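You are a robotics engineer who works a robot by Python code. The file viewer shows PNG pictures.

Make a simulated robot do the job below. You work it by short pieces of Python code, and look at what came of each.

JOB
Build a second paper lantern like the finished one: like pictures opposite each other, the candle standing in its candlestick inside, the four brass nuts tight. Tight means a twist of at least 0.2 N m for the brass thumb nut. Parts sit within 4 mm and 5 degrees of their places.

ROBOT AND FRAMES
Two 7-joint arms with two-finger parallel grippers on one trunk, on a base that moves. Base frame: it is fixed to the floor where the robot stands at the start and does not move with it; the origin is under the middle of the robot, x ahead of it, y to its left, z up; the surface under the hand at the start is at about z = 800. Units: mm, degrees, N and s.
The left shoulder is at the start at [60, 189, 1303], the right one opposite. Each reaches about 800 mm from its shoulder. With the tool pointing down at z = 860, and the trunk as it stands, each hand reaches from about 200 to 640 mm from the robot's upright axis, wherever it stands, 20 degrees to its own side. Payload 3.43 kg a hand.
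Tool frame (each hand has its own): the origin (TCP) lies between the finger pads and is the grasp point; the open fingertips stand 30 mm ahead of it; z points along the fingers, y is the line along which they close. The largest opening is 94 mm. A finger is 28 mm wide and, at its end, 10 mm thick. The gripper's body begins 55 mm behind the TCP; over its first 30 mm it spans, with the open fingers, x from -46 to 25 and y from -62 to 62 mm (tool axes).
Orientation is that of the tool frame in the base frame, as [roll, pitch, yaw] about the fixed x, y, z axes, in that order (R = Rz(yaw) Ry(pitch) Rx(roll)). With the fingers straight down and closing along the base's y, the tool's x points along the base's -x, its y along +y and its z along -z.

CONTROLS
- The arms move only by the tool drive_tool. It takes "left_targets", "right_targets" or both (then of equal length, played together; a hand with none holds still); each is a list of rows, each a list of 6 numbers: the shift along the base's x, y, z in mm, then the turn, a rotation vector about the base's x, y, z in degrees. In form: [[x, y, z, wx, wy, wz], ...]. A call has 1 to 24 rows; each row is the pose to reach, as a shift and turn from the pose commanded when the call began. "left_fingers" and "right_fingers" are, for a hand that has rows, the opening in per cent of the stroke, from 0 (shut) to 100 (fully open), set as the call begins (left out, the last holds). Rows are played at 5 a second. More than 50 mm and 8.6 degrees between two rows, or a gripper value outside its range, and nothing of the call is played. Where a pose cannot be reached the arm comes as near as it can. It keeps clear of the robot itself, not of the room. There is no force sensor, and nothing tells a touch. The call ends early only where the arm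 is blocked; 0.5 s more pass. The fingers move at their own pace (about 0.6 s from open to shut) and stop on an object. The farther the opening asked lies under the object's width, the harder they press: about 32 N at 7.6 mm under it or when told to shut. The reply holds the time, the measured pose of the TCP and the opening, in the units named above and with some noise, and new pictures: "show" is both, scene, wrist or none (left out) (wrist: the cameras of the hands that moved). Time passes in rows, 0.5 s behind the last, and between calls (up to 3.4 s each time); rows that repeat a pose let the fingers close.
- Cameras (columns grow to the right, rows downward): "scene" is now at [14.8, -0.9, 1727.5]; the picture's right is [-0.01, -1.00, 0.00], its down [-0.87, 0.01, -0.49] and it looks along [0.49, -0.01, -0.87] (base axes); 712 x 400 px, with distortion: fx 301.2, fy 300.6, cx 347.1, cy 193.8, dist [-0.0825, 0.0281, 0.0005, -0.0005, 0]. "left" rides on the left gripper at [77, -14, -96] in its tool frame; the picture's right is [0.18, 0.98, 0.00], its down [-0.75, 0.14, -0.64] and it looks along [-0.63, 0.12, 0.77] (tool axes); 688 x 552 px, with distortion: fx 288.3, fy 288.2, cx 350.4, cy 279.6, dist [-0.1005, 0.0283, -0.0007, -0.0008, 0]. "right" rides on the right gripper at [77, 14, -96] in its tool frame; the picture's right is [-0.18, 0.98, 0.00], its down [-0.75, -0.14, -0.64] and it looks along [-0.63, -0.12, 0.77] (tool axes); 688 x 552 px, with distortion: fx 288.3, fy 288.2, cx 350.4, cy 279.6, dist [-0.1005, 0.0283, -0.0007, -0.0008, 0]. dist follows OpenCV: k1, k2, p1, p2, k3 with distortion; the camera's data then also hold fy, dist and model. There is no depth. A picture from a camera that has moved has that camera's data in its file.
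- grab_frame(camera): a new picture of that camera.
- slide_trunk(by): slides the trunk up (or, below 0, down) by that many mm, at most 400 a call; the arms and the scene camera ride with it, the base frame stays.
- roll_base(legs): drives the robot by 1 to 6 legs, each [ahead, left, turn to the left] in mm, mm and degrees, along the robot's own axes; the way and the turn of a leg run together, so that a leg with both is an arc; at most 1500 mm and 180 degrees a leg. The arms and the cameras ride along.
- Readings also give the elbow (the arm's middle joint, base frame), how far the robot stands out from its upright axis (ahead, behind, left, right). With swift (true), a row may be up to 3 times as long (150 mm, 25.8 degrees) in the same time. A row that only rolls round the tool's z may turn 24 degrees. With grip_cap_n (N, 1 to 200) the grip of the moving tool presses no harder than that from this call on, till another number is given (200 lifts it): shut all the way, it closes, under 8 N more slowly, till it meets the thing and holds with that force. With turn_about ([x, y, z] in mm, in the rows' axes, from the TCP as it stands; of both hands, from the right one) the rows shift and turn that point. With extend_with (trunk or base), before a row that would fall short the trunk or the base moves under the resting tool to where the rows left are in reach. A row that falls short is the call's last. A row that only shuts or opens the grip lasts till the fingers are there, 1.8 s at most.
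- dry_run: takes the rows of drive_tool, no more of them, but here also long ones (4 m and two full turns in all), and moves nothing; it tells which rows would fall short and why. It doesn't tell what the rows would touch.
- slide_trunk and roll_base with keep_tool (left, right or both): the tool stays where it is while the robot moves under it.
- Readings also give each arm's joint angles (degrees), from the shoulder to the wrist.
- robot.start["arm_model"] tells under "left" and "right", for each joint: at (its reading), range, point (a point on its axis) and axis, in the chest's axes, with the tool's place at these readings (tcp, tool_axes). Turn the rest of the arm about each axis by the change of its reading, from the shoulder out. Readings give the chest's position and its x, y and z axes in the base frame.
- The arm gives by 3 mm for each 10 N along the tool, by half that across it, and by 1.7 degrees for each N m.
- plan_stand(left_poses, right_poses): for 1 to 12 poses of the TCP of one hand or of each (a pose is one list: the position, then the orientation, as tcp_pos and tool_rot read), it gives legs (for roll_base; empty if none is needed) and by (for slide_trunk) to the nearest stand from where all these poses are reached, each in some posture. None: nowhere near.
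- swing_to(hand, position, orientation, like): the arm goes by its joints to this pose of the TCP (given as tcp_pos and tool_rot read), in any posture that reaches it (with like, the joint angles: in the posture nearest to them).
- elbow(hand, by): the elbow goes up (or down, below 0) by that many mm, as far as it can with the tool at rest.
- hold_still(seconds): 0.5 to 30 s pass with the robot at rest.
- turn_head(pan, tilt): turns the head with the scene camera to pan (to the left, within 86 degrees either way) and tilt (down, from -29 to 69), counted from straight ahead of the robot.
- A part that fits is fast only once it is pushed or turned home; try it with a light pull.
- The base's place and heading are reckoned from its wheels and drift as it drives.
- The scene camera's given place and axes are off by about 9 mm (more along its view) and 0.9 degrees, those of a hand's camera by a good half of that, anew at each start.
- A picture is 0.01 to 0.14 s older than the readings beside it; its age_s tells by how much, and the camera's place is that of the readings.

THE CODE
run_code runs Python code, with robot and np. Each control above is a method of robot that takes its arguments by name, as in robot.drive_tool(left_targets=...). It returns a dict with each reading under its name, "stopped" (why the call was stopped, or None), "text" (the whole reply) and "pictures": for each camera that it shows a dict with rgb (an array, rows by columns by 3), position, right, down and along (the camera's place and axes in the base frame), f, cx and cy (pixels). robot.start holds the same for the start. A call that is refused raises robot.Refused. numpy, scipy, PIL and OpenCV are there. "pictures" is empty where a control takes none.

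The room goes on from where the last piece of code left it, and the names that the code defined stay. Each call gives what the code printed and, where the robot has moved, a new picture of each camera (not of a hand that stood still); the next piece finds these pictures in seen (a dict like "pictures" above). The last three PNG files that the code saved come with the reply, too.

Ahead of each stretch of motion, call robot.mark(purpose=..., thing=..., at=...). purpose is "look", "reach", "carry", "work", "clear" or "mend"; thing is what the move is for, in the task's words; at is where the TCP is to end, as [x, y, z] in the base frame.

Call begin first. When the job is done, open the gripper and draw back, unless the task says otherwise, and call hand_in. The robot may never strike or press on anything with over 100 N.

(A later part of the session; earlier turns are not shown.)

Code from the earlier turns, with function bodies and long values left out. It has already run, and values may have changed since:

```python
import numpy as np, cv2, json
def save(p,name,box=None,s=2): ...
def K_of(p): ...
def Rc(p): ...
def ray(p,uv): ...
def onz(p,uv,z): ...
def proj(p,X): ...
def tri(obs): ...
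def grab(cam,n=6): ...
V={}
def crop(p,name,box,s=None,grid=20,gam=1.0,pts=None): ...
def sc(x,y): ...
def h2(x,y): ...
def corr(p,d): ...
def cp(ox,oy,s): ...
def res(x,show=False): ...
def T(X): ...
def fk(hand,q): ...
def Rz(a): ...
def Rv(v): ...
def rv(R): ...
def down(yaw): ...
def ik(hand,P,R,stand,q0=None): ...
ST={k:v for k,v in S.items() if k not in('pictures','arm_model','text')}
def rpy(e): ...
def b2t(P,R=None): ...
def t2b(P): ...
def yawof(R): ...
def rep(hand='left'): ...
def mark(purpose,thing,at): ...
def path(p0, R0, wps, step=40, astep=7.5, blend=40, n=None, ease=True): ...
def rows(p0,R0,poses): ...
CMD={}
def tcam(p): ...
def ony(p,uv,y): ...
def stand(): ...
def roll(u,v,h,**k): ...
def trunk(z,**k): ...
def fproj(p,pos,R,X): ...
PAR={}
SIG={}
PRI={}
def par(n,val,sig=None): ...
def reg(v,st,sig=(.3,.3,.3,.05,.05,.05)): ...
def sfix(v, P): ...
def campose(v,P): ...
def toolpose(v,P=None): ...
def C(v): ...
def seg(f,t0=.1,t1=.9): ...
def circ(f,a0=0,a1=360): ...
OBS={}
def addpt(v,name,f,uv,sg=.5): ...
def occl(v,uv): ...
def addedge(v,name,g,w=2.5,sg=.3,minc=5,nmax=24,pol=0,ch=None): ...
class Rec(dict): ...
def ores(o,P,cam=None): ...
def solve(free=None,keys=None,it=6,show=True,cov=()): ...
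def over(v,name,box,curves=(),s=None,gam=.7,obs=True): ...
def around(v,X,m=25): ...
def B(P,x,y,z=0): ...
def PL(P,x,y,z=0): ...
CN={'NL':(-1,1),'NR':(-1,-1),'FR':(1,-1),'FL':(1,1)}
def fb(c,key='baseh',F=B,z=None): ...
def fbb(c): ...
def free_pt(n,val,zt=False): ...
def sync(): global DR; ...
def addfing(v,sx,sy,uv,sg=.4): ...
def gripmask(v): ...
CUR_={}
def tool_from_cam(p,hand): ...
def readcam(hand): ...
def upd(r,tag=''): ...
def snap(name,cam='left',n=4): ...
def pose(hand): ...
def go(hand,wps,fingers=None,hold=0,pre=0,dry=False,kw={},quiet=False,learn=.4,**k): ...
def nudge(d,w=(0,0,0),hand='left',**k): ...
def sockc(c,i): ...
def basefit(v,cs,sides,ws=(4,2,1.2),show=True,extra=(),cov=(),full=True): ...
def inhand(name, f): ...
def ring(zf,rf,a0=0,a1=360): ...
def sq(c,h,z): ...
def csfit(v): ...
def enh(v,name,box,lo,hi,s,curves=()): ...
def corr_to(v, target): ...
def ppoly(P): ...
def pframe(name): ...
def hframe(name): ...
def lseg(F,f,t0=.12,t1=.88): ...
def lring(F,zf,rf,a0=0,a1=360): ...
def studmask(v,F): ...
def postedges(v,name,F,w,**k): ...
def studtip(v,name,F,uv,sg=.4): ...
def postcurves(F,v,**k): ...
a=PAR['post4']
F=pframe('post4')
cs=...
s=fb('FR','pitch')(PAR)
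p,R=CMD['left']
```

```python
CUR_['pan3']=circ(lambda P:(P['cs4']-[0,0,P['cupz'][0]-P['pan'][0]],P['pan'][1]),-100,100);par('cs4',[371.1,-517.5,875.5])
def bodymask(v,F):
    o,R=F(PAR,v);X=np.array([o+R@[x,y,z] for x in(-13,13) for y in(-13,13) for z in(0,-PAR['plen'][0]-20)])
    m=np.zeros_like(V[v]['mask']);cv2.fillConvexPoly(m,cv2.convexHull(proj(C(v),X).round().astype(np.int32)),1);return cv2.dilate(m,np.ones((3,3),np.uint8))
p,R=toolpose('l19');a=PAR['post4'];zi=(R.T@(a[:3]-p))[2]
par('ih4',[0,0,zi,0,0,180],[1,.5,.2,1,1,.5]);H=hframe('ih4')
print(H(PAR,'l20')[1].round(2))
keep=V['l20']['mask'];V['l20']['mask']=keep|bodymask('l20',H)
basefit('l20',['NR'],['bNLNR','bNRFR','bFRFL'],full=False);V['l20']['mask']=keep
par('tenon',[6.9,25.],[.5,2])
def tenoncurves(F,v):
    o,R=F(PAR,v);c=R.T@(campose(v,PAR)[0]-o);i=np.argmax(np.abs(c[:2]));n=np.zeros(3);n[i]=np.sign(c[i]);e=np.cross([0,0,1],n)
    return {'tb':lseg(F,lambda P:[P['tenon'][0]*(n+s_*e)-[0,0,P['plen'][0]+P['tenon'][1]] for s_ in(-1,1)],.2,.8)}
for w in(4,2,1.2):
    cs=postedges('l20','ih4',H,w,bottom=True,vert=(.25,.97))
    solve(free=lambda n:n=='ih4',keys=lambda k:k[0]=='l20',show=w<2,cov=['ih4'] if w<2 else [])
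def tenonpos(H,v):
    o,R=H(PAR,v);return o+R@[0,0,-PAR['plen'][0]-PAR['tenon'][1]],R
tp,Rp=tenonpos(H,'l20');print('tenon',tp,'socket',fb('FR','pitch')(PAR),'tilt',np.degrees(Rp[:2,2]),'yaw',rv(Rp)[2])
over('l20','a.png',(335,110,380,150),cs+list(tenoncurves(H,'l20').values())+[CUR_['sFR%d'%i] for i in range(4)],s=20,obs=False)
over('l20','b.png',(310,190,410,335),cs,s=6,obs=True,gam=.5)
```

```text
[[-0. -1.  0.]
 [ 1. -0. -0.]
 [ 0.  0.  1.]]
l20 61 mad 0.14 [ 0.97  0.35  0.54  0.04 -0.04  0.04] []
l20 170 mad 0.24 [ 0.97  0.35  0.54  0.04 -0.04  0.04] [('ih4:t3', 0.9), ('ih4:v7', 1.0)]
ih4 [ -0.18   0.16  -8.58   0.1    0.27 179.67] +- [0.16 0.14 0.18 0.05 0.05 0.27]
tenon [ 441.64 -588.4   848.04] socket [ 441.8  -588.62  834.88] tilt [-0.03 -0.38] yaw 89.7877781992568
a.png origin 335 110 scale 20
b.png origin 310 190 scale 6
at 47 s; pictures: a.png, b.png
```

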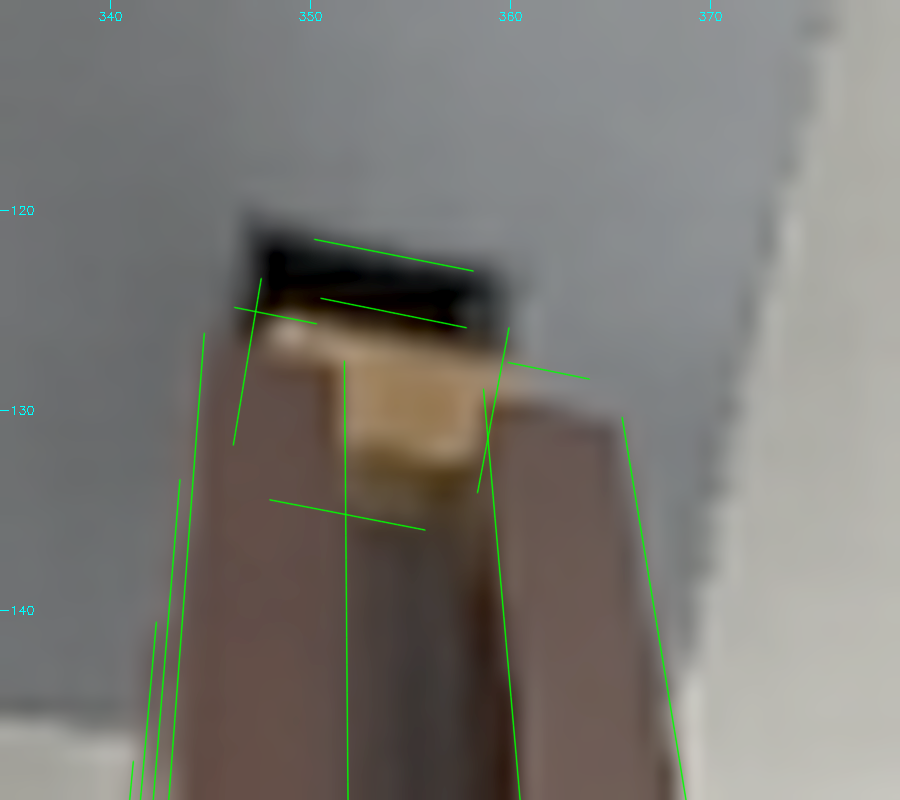

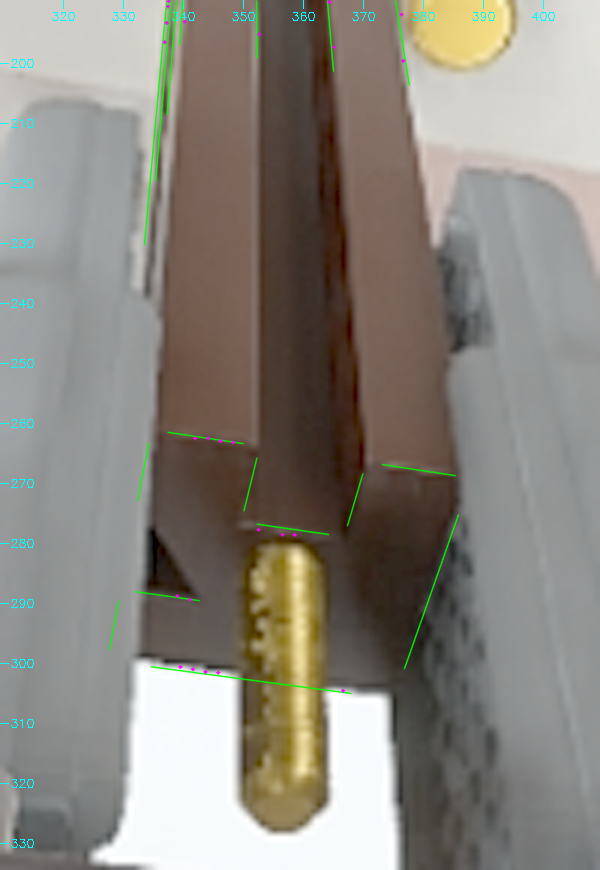

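```python
def nearface(F,v):
    o,R=F(PAR,v);c=R.T@(campose(v,PAR)[0]-o);i=np.argmax(np.abs(c[:2]));n=np.zeros(3);n[i]=np.sign(c[i]);return n,np.cross([0,0,1],n)
def addline(v,name,g,uvs,sg=.25):   # hand-picked pixels lying on a model line
    pos,R=campose(v,PAR);tt=np.linspace(0,1,200);uv=fproj(V[v],pos,R,g(PAR,tt,v));uvs=np.array(uvs,float).reshape(-1,2)
    d=uv[-1]-uv[0];d/=np.linalg.norm(d);t=[tt[np.argmin(np.abs((uv-q)@d))] for q in uvs]
    OBS[(v,name)]=(v,g,np.array(t),uvs,np.tile([-d[1],d[0]],(len(uvs),1)),sg)
def endcurves(F,v):
    n,e=nearface(F,v)
    return dict(sh=lseg(F,lambda P:[P['pdim'][0]*(n+s_*e)-[0,0,P['plen'][0]] for s_ in(-1,1)],0,1),
      tt=lseg(F,lambda P:[P['tenon'][0]*(n+s_*e)-[0,0,P['plen'][0]] for s_ in(-1,1)],0,1),
      tb=lseg(F,lambda P:[P['tenon'][0]*(n+s_*e)-[0,0,P['plen'][0]+P['tenon'][1]] for s_ in(-1,1)],0,1))
for k in[q for q in OBS if q[0]=='l20' and q[1][:5]=='ih4:b']: del OBS[k]
E=endcurves(H,'l20');z=cp(335,110,20)
addline('l20','ih4:sh',E['sh'],[z(290,357),z(560,412),z(600,420)]);addline('l20','ih4:tt',E['tt'],[z(380,452),z(430,462)]);addline('l20','ih4:tb',E['tb'],[z(340,320),z(450,342)])
solve(free=lambda n:n in('ih4','tenon'),keys=lambda k:k[0]=='l20',cov=['ih4','tenon'])
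tp,Rp=tenonpos(H,'l20');print('tenon',tp,'socket',fb('FR','pitch')(PAR),'tilt',np.degrees(Rp[:2,2]),'yaw',rv(Rp)[2])
o,Rp=H(PAR,'l20');sockp=fb('FR','pitch')(PAR)
foot=[seg(lambda P,a=a,b=b:(np.r_[tp[:2]+6.8*np.array(a),sockp[2]-1.2],np.r_[tp[:2]+6.8*np.array(b),sockp[2]-1.2]),0,1) for a,b in[((-1,1),(1,1)),((1,1),(1,-1)),((-1,1),(-1,-1))]]
over('l20','a.png',(335,110,380,150),list(E.values())+foot,s=20,obs=False)
```

```text
l20 174 mad 0.21 [ 0.97  0.35  0.54  0.04 -0.04  0.04] [('ih4:t3', 0.8), ('ih4:t11', 0.7), ('ih4:v7', 1.2)]
ih4 [ -0.21   0.24  -8.61   0.15  -0.14 179.4 ] +- [0.16 0.13 0.18 0.05 0.05 0.26]
tenon [ 7.05 28.31] +- [0.2  1.08]
tenon [ 441.91 -590.31  844.76] socket [ 441.8  -588.62  834.88] tilt [-0.08  0.03] yaw 89.52512326702433
a.png origin 335 110 scale 20
at 47 s; pictures: a.png
```

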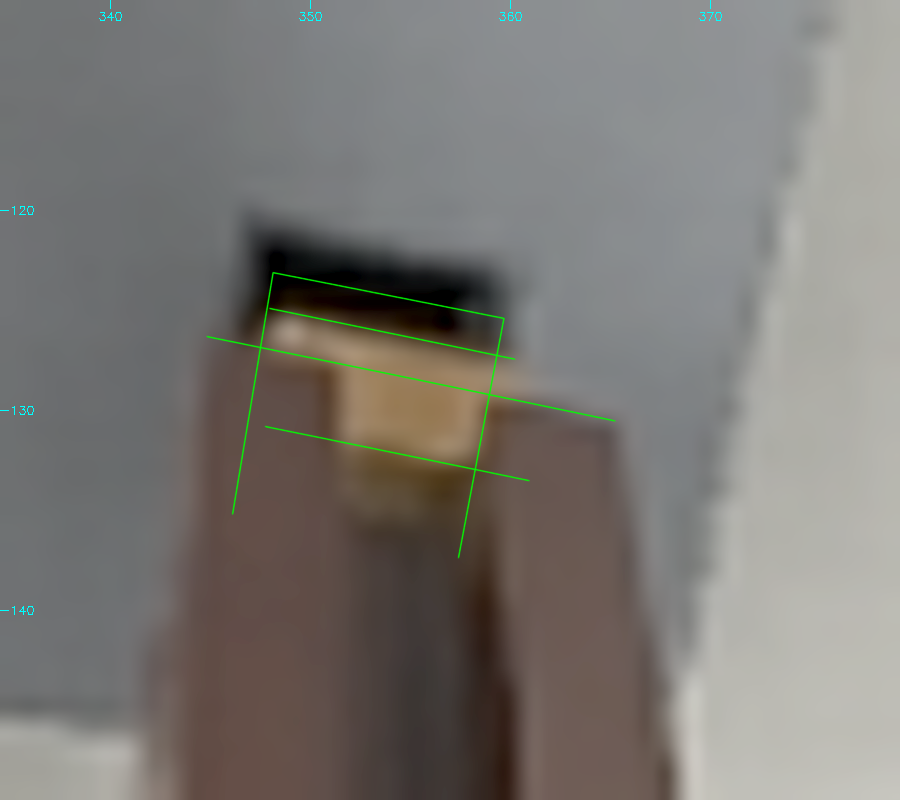

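```python
p,R=CMD['left'];d=np.r_[(sockp-tp)[:2],0]
go('left',[(p+d+[0,0,-5],R),(p+d+[0,0,-17],R)],step=6,blend=2,learn=0)
snap('l21');keep=V['l21']['mask'];V['l21']['mask']=keep|bodymask('l21',H)
basefit('l21',['NR'],['bNLNR','bNRFR','bFRFL'],full=False);V['l21']['mask']=keep
print(toolpose('l21')[0],CMD['left'][0],tenonpos(H,'l21')[0])
over('l21','a.png',(335,110,380,150),list(endcurves(H,'l21').values()),s=14,obs=False)
over('l21','b.png',(310,230,410,335),list(postcurves(H,'l21').values()),s=5,obs=False,gam=.5)
```

```text
left t=48.0 pos [ 441.37 -587.87 1082.27] yaw -89.82 zaxis [-0.26  0.04] w 25.6 q [-15.6, 24.1, 22.0, 96.9, 0.3, 37.0, -29.3] chest z 1254.1
   off cmd [ 0.04 -0.41  1.31] [-0.    0.23  0.12]
l21 61 mad 0.11 [ 1.57  0.63  0.21  0.05 -0.08  0.01] []
[ 442.22 -587.92 1082.71] [ 441.33 -587.46 1080.97] [ 441.94 -588.5   829.55]
a.png origin 335 110 scale 14
b.png origin 310 230 scale 5
at 48 s; pictures: scene, left, a.png, b.png
```

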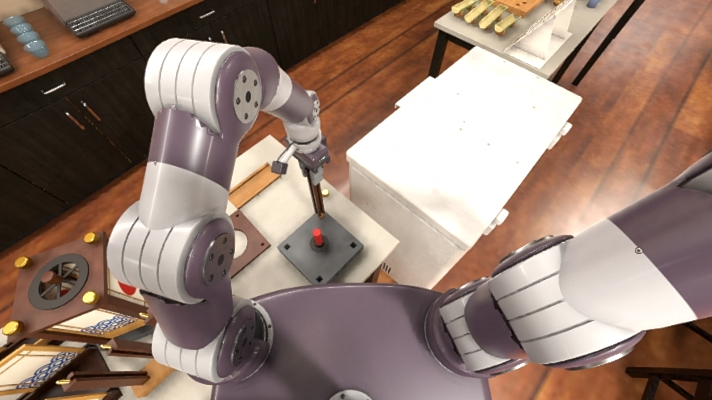

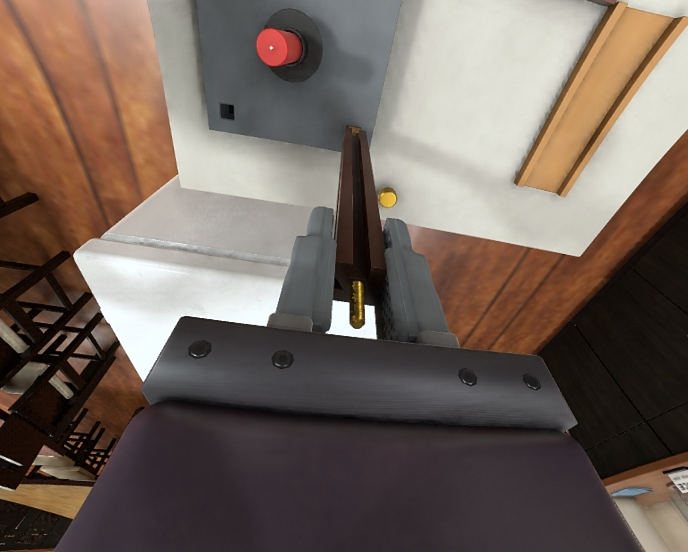

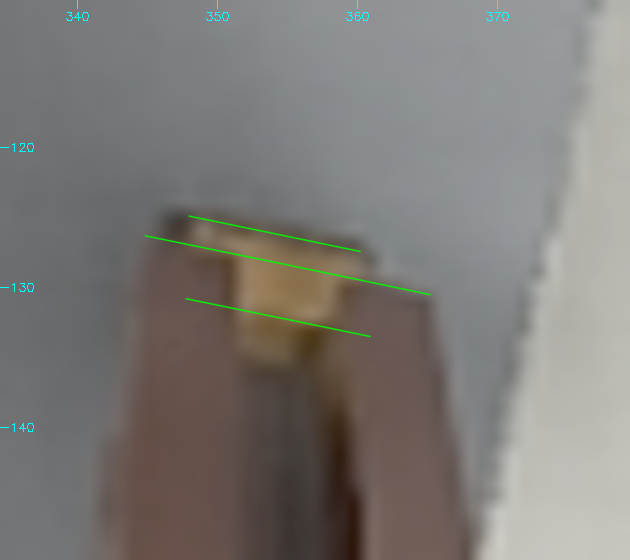

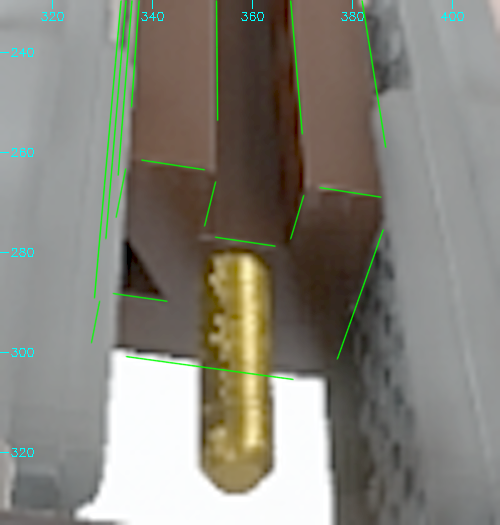

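```python
def postcheck(v,H,ih,cs=('NR',),sides=('bNLNR','bNRFR','bFRFL'),pic=True):
    snap(v);keep=V[v]['mask'];V[v]['mask']=keep|bodymask(v,H)
    basefit(v,list(cs),list(sides),full=False,show=False);V[v]['mask']=keep
    o,Rp=H(PAR,v);print('tool',toolpose(v)[0],'cmd',CMD['left'][0],'top',o,'shoulder above base',(o[2]-PAR['plen'][0]-PAR['basez'][0]).round(2),'tilt',np.degrees(Rp[:2,2]))
    if pic:
        over(v,'a.png',(335,110,380,150),list(endcurves(H,v).values()),s=12,obs=False)
        over(v,'b.png',(310,230,410,335),list(postcurves(H,v).values()),s=5,obs=False,gam=.5)
mark('work','post',CMD['left'][0]+[0,0,-26])
nudge([0,0,-26],step=6)
postcheck('l22',H,'ih4')
```

```text
left t=49.5 pos [ 442.37 -587.78 1058.68] yaw -89.76 zaxis [-0.15  0.13] w 25.6 q [-15.7, 26.9, 23.5, 95.9, 0.1, 33.7, -29.2] chest z 1252.9
   off cmd [ 1.04 -0.32  3.71] [0.08 0.13 0.18]
tool [ 442.18 -588.17 1058.63] cmd [ 441.33 -587.46 1054.97] top [ 442.44 -588.4  1067.24] shoulder above base -1.1 tilt [0.06 0.04]
a.png origin 335 110 scale 12
b.png origin 310 230 scale 5
at 50 s; pictures: scene, left, a.png, b.png
```

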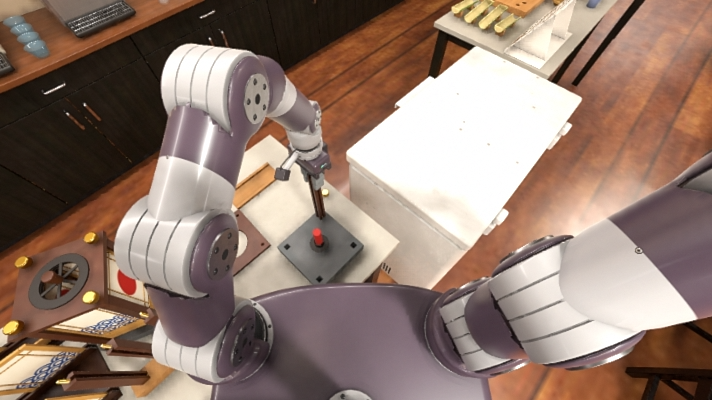

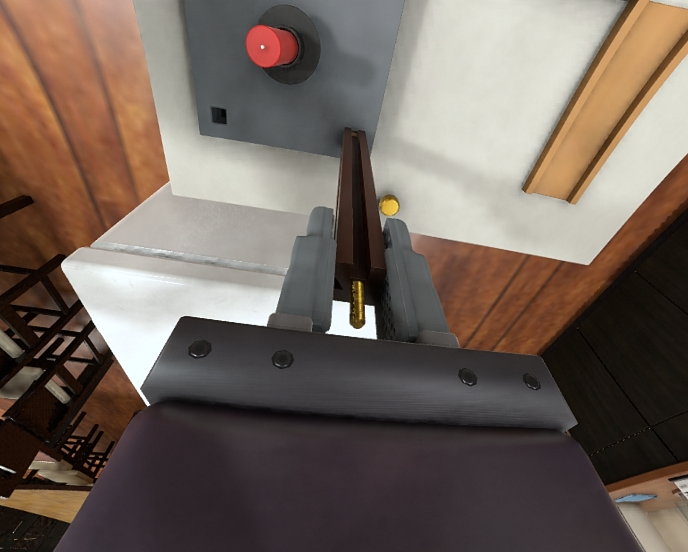

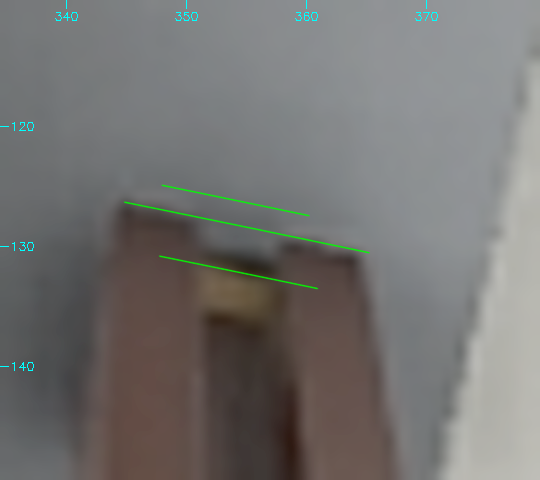

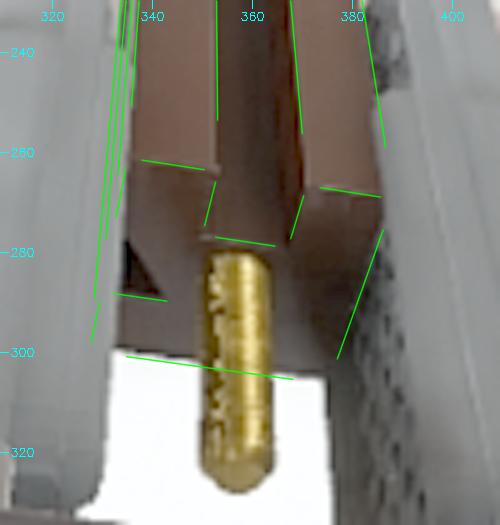

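```python
p,R=CMD['left']
ps=[(p+[0,0,z],R) for z in(-2.5,-4,-4,0,4,7)]
r_=robot.drive_tool(left_targets=rows(p,R,ps));upd(r_);CMD['left']=ps[-1]
postcheck('l23',H,'ih4')
```

```text
tool [ 441.93 -588.6  1061.81] cmd [ 441.33 -587.46 1061.97] top [ 442.16 -588.85 1070.42] shoulder above base 2.08 tilt [-0.18 -0.12]
a.png origin 335 110 scale 12
b.png origin 310 230 scale 5
at 51 s; pictures: scene, left, a.png, b.png
```

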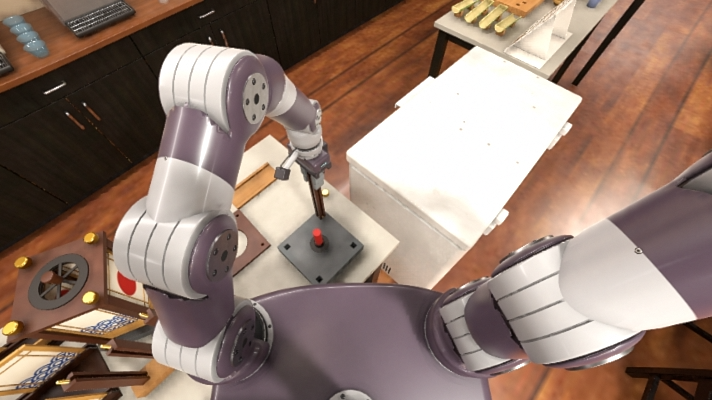

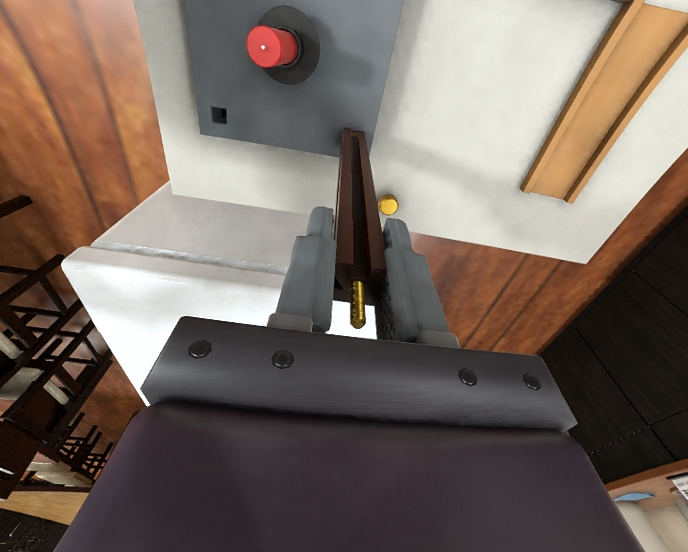

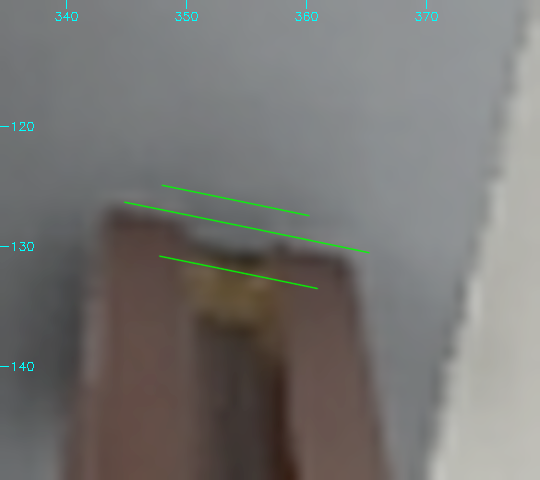

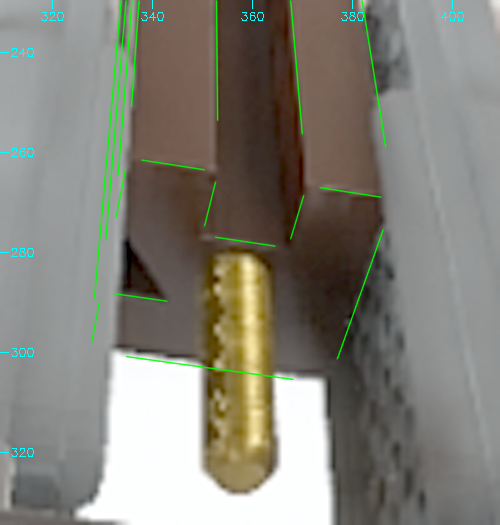

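```python
crop(V['l1'],'a.png',(235,150,395,345),6,gam=.6,grid=10)
crop(V['l18'],'b.png',(430,0,688,160),5,gam=.6,grid=10)
crop(V['s4'],'c.png',(0,225,175,350),8,gam=.7,grid=10)
```

```text
a.png origin 235 150 scale 6
b.png origin 430 0 scale 5
c.png origin 0 225 scale 8
at 51 s; pictures: a.png, b.png, c.png
```

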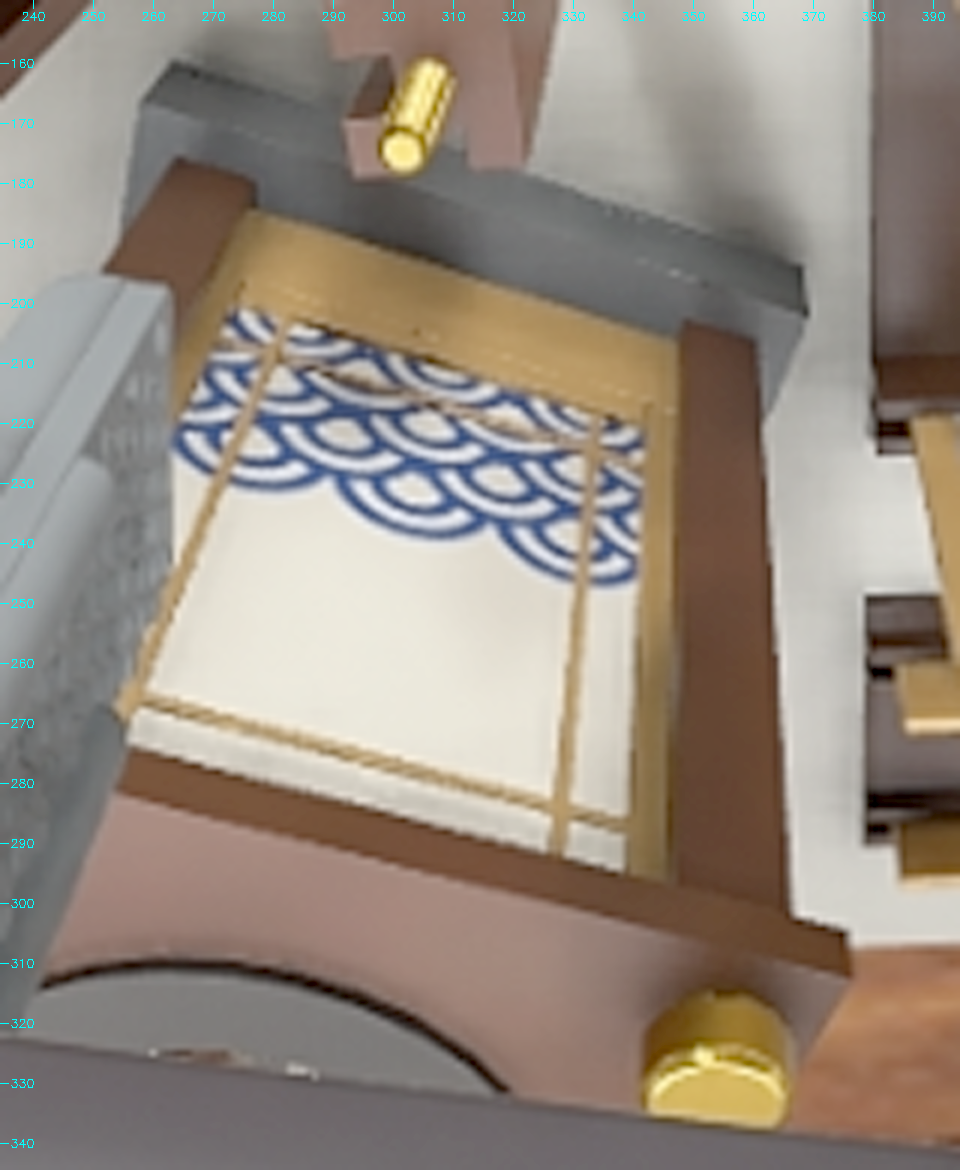

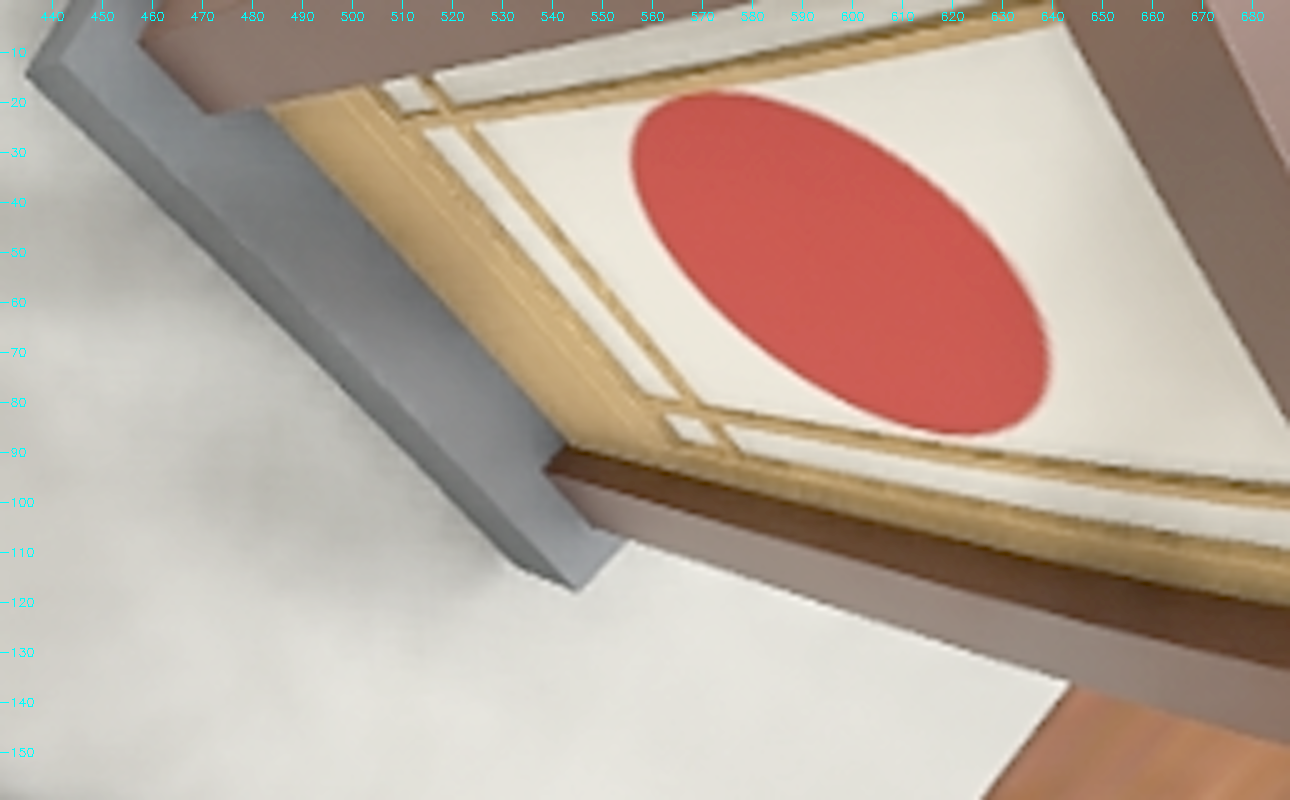

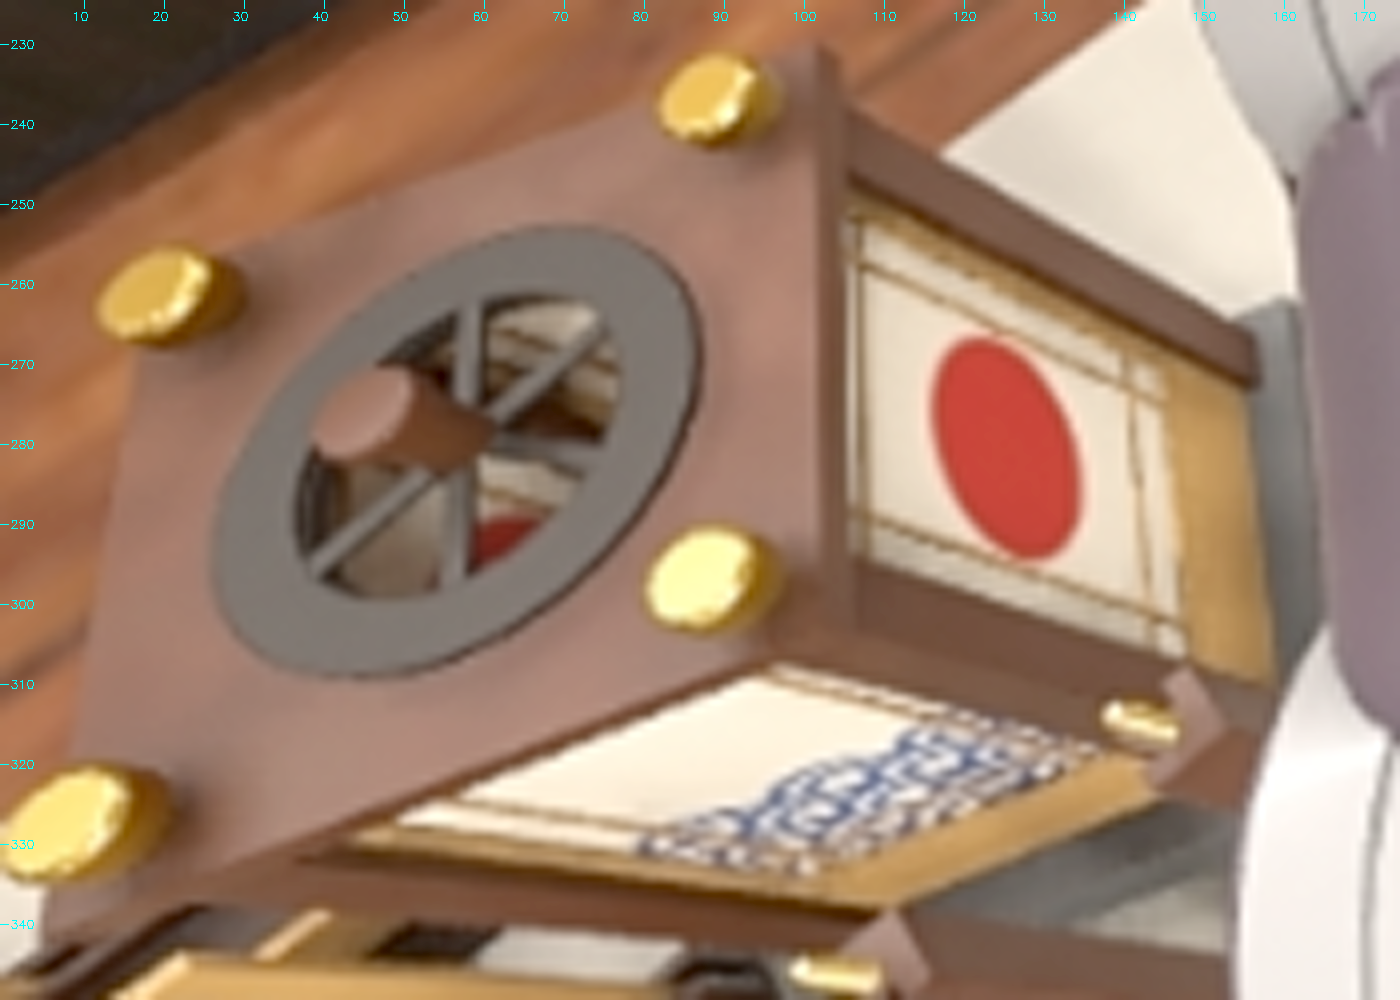

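```python
par('mod',[630,-30,-22.]);par('modz',[1067.,1077.]);par('railtop',[870.])
def M(P,x,y,z): b=P['mod'];return Rz(b[2])@[x,y,0]+[b[0],b[1],z]
mb=lambda c:(lambda P:M(P,CN[c][0]*P['baseh'][0],CN[c][1]*P['baseh'][0],P['basez'][0]))
mt=lambda c:(lambda P:M(P,CN[c][0]*P['baseh'][0],CN[c][1]*P['baseh'][0],P['tabz'][0]))
mp=lambda c,i:(lambda P:M(P,CN[c][0]*P['plateh'][0],CN[c][1]*P['plateh'][0],P['modz'][i]))
za=cp(235,150,6);zb=cp(430,0,5);zc=cp(0,225,8)
addpt('l1','mNR',mb('NR'),za(141,102));addpt('l1','mNRt',mt('NR'),za(175,61));addpt('l1','mNL',mb('NL'),za(809,315));addpt('l1','mNLt',mt('NL'),za(803,267))
addpt('l18','mNR',mb('NR'),zb(62,64));addpt('l18','mNRt',mt('NR'),zb(25,73));addpt('l18','mFR',mb('FR'),zb(577,593))
addpt('l1','mpNL0',mp('NL',0),za(847,930));addpt('l1','mpNL1',mp('NL',1),za(854,977))
solve(free=lambda n:n in('mod','modz'),keys=lambda k:k[1][0]=='m' and k[1]!='modelknob',cov=['mod','modz'])
E={}
for i in(0,1):
    E['mN%d'%i]=seg(lambda P,i=i:(mp('NR',i)(P),mp('NL',i)(P)),.3,.97);E['mR%d'%i]=seg(lambda P,i=i:(mp('NR',i)(P),mp('FR',i)(P)),.1,.6)
E['mbR']=seg(lambda P:(mb('NR')(P),mb('FR')(P)))
E['mseam']=seg(lambda P:(M(P,-73,-50,P['railtop'][0]),M(P,-73,50,P['railtop'][0])),0,1)
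for w in(3,1.5):
    for k in('mN0','mN1'): addedge('l1',k,E[k],w=w)
    for k in('mR0','mR1','mbR'): addedge('l18',k,E[k],w=w+2)
    addline('l1','mseam',E['mseam'],[za(490,347),za(590,380)])
    solve(free=lambda n:n in('mod','modz','railtop'),keys=lambda k:k[1][0]=='m' and k[1]!='modelknob',cov=['mod','modz','railtop'])
print(PAR['platez']-PAR['tabz'])
over('l1','a.png',(235,150,395,345),list(E.values())+[circ(lambda P,z=z:(M(P,-70,70,z),12.5)) for z in(1077,1093)],s=5,obs=False)
over('l18','b.png',(430,0,688,160),list(E.values()),s=4,obs=False)
```

```text
l1 12 mad 0.25 [ 0.6   0.56  0.32 -0.1   0.03 -0.06] []
l18 6 mad 0.40 [-0.24 -1.23  0.64 -0.19  0.01 -0.03] [('mFR', 0.8)]
mod [629.01 -34.37 -22.59] +- [0.31 0.31 0.17]
modz [1066.88 1077.92] +- [0.88 0.83]
l1 51 mad 0.12 [ 0.6   0.56  0.32 -0.1   0.03 -0.06] []
l18 28 mad 0.06 [-0.24 -1.23  0.64 -0.19  0.01 -0.03] [('mFR', 0.7)]
mod [628.59 -33.72 -22.34] +- [0.21 0.07 0.08]
modz [1067.53 1079.24] +- [0.2  0.19]
railtop [873.13] +- [0.72]
l1 50 mad 0.12 [ 0.6   0.56  0.32 -0.1   0.03 -0.06] []
l18 45 mad 0.09 [-0.24 -1.23  0.64 -0.19  0.01 -0.03] []
mod [628.51 -33.76 -22.4 ] +- [0.21 0.06 0.08]
modz [1067.59 1079.27] +- [0.21 0.21]
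railtop [873.2] +- [0.74]
[11.86]
a.png origin 235 150 scale 5
b.png origin 430 0 scale 4
code13:101: RuntimeWarning: invalid value encountered in cast
  f=lambda uv:((uv-[x0,y0]+.5)*s*16).astype(np.int32)
at 51 s; pictures: a.png, b.png
```

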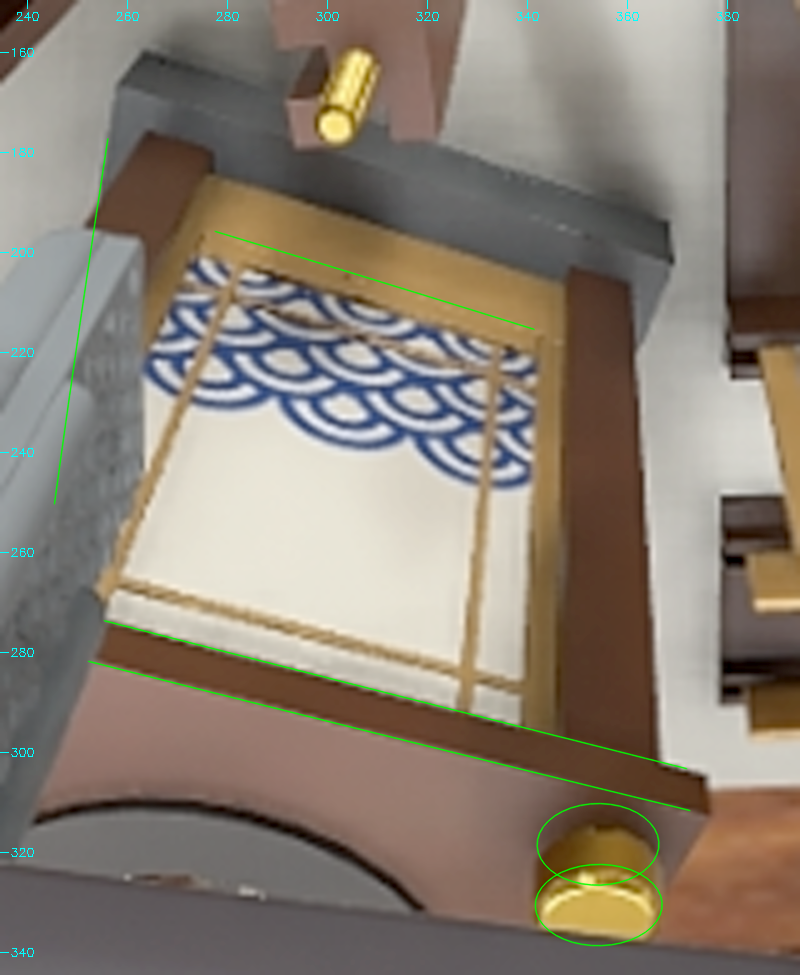

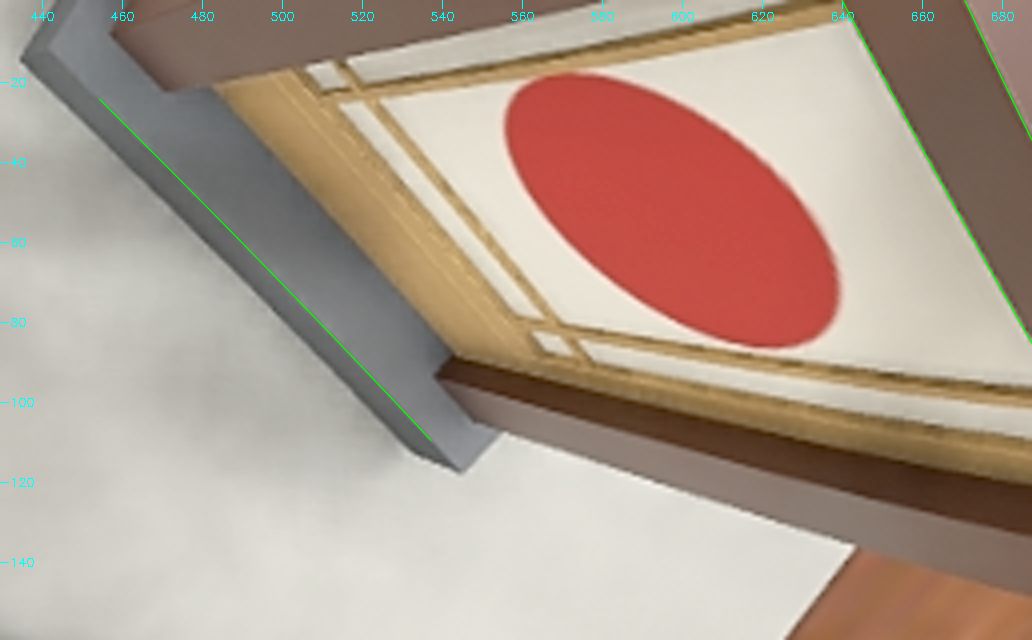

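```python
PAR['plen'][:]=232.6;PRI['plen'][:]=232.6;SIG['plen'][:]=.3
for k in[q for q in OBS if q[1][:2]=='ih' ]: del OBS[k]
nudge([0,0,-5.5],step=3,ease=False)
p,R=CMD['left'];mark('clear','post',p+[0,0,75])
go('left',[(p+[0,0,2.5],R)],fingers=55,n=1,hold=1,learn=0,quiet=True)
a=PAR['post3'];mark('reach','post',[a[0],a[1],1059])
go('left',[([p[0],p[1],1136],R),([a[0],a[1],1136],down(-90)),([a[0]-.5,a[1],1059.5],down(-90))],step=40,blend=22)
def graspfit(v,name,others=(),plate=True):
    snap(v);F=pframe(name)
    if plate:
        for k in['pNLNR','pNRFR','pFRFL','pFLNL']: addedge(v,k,CUR_[k],w=4)
        solve(free=lambda n:n=='v_'+v,keys=lambda k:k[0]==v,show=False)
    for w in(5,2.5,1.2):
        cs=postedges(v,name,F,w,bottom=True)
        solve(free=lambda n:n=='v_'+v,keys=lambda k:k[0]==v,show=w<2)
    p,R=toolpose(v);o=R.T@(PAR[name][:3]-p);print(p,'post in tool',o,'yaw',yawof(R))
    over(v,'a.png',(290,110,420,335),cs,s=4,obs=False);return o,R
o,Rg=graspfit('l24','post3')
```

```text
left t=51.7 pos [ 441.55 -588.21 1057.95] yaw -89.78 zaxis [-0.03  0.3 ] w 25.6 q [-15.8, 26.8, 23.6, 96.0, -0.3, 33.7, -28.6] chest z 1252.8
   off cmd [ 0.22 -0.75  1.48] [0.25 0.01 0.16]
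left t=57.0 pos [ 435.56 -128.17 1057.6 ] yaw -89.94 zaxis [-0.04  0.22] w 51.1 q [76.8, -0.6, 37.4, 129.9, -0.3, 13.2, -121.2] chest z 1253.0
   off cmd [ 1.36  1.02 -1.9 ] [0.22 0.04 0.06]
l24 169 mad 0.25 [-1.19 -2.34  0.18 -0.12 -0.05  0.01] [('pNLNR', -2.1), ('post3:t10', 1.1)]
[ 434.91 -130.6  1057.85] post in tool [ 1.43 -0.21 -9.21] yaw -89.98515856253357
a.png origin 290 110 scale 4
at 57 s; pictures: scene, left, a.png
```

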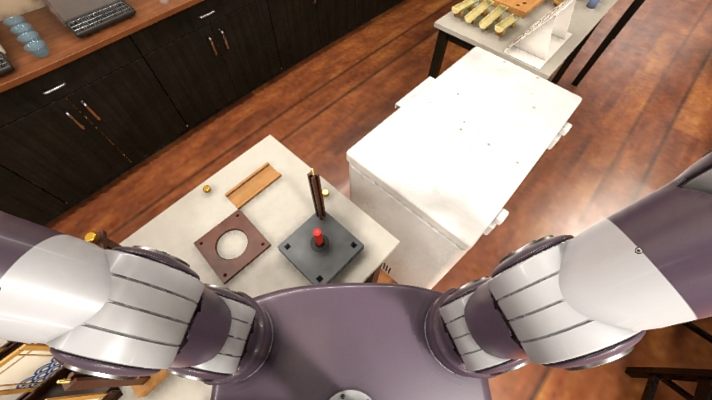

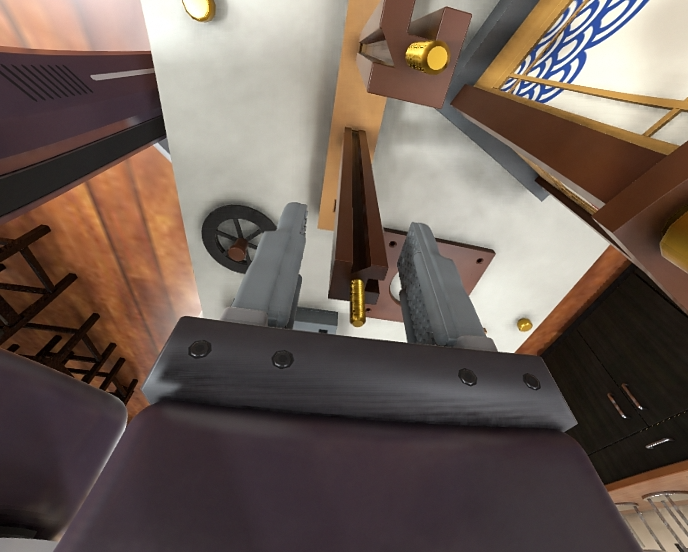

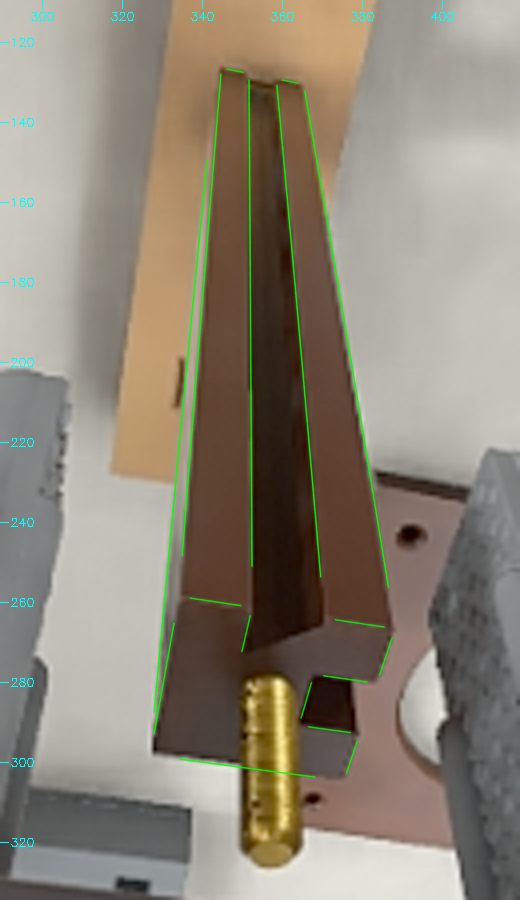

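```python
def grip_post(o,Rg):
    d=Rg@[o[0],o[1],0];nudge([d[0],d[1],0],fingers=0,n=1,hold=2,kw=dict(grip_cap_n=32),quiet=True);print('width',ST['left_width'])
def hoverfit(v,ih,yaw,zi,c,cs,sides,extra=()):
    snap(v);par(ih,[-.2,.2,zi,0,0,yaw],[.5,.4,.2,1,1,.4]);H=hframe(ih)
    keep=V[v]['mask'];V[v]['mask']=keep|bodymask(v,H)
    for F in extra: V[v]['mask']=V[v]['mask']|bodymask(v,F)
    basefit(v,cs,sides,full=False);V[v]['mask']=keep
    for w in(4,2,1.2):
        postedges(v,ih,H,w,bottom=False,vert=(.25,.95))
        solve(free=lambda n:n==ih,keys=lambda k:k[0]==v,show=False)
    return H
def endfit(v,ih,c,w=3):
    H=hframe(ih);n,e=nearface(H,v)
    a=PAR['pdim'][0]
    for w_ in(w,1.2):
        for nm,(s0,s1) in dict(a=(-.9,-.55),b=(.55,.9)).items():
            g=lseg(H,lambda P,s0=s0,s1=s1:[P['pdim'][0]*(n+s_*e)-[0,0,P['plen'][0]] for s_ in(s0,s1)],0,1)
            addedge(v,ih+':sh'+nm,g,w=w_,ch=[1,-1.2,.2],minc=1.5)
        addedge(v,ih+':tb',lseg(H,lambda P:[P['tenon'][0]*(n+s_*e)-[0,0,P['plen'][0]+P['tenon'][1]] for s_ in(-1,1)],.25,.75),w=w_,ch=[1,0,-1],minc=3)
        solve(free=lambda q:q==ih,keys=lambda k:k[0]==v,show=False)
    return report(v,ih,c)
def report(v,ih,c):
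    H=hframe(ih);tp,Rp=tenonpos(H,v);s=fb(c,'pitch')(PAR);print(ih,PAR[ih],'tenon',tp,'socket',s,'tilt',np.degrees(Rp[:2,2]),'yaw',np.degrees(np.arctan2(Rp[1,0],Rp[0,0])).round(2))
    foot=[seg(lambda P,a=a,b=b:(np.r_[tp[:2]+7*np.array(a),s[2]-1.2],np.r_[tp[:2]+7*np.array(b),s[2]-1.2]),0,1) for a,b in[((-1,1),(1,1)),((1,1),(1,-1)),((-1,1),(-1,-1)),((-1,-1),(1,-1))]]
    over(v,'a.png',(335,110,380,150),list(endcurves(H,v).values())+foot,s=16)
    crop(V[v],'b.png',(335,110,380,150),16,gam=.7,grid=10)
    return s-tp,Rp
grip_post(o,Rg);p,R=CMD['left'];s=fb('NR','pitch')(PAR)
mark('carry','post',[s[0],s[1],1059])
go('left',[(p+[0,0,45],R),([435,-270,1120],R),([375,-400,1120],R),([s[0],-470,1120],R),([s[0],s[1]+35,1116],R),([s[0],s[1]+1,1098],R)],step=38,blend=16)
H=hoverfit('l25','ih3',90,o[2],'NR',['NL'],['bNLNR','bNRFR','bFRFL'],extra=[])
d,Rp=endfit('l25','ih3','NR')
```

```text
width 25.3
left t=62.6 pos [ 302.43 -588.58 1097.9 ] yaw -89.89 zaxis [-0.02  0.22] w 25.3 q [-36.3, 14.7, 24.8, 106.2, -0.1, 34.3, -8.3] chest z 1252.9
   off cmd [ 1.01 -1.03 -0.1 ] [0.13 0.   0.09]
l25 53 mad 0.12 [-0.19 -0.55  0.38 -0.03 -0.    0.01] []
ih3 [ 1.11 -0.22 -8.73  0.19 -0.19 90.13] tenon [ 302.57 -588.89  846.18] socket [ 301.43 -588.55  834.88] tilt [-0.11 -0.01] yaw 0.23
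a.png origin 335 110 scale 16
b.png origin 335 110 scale 16
at 63 s; pictures: scene, left, a.png, b.png
```

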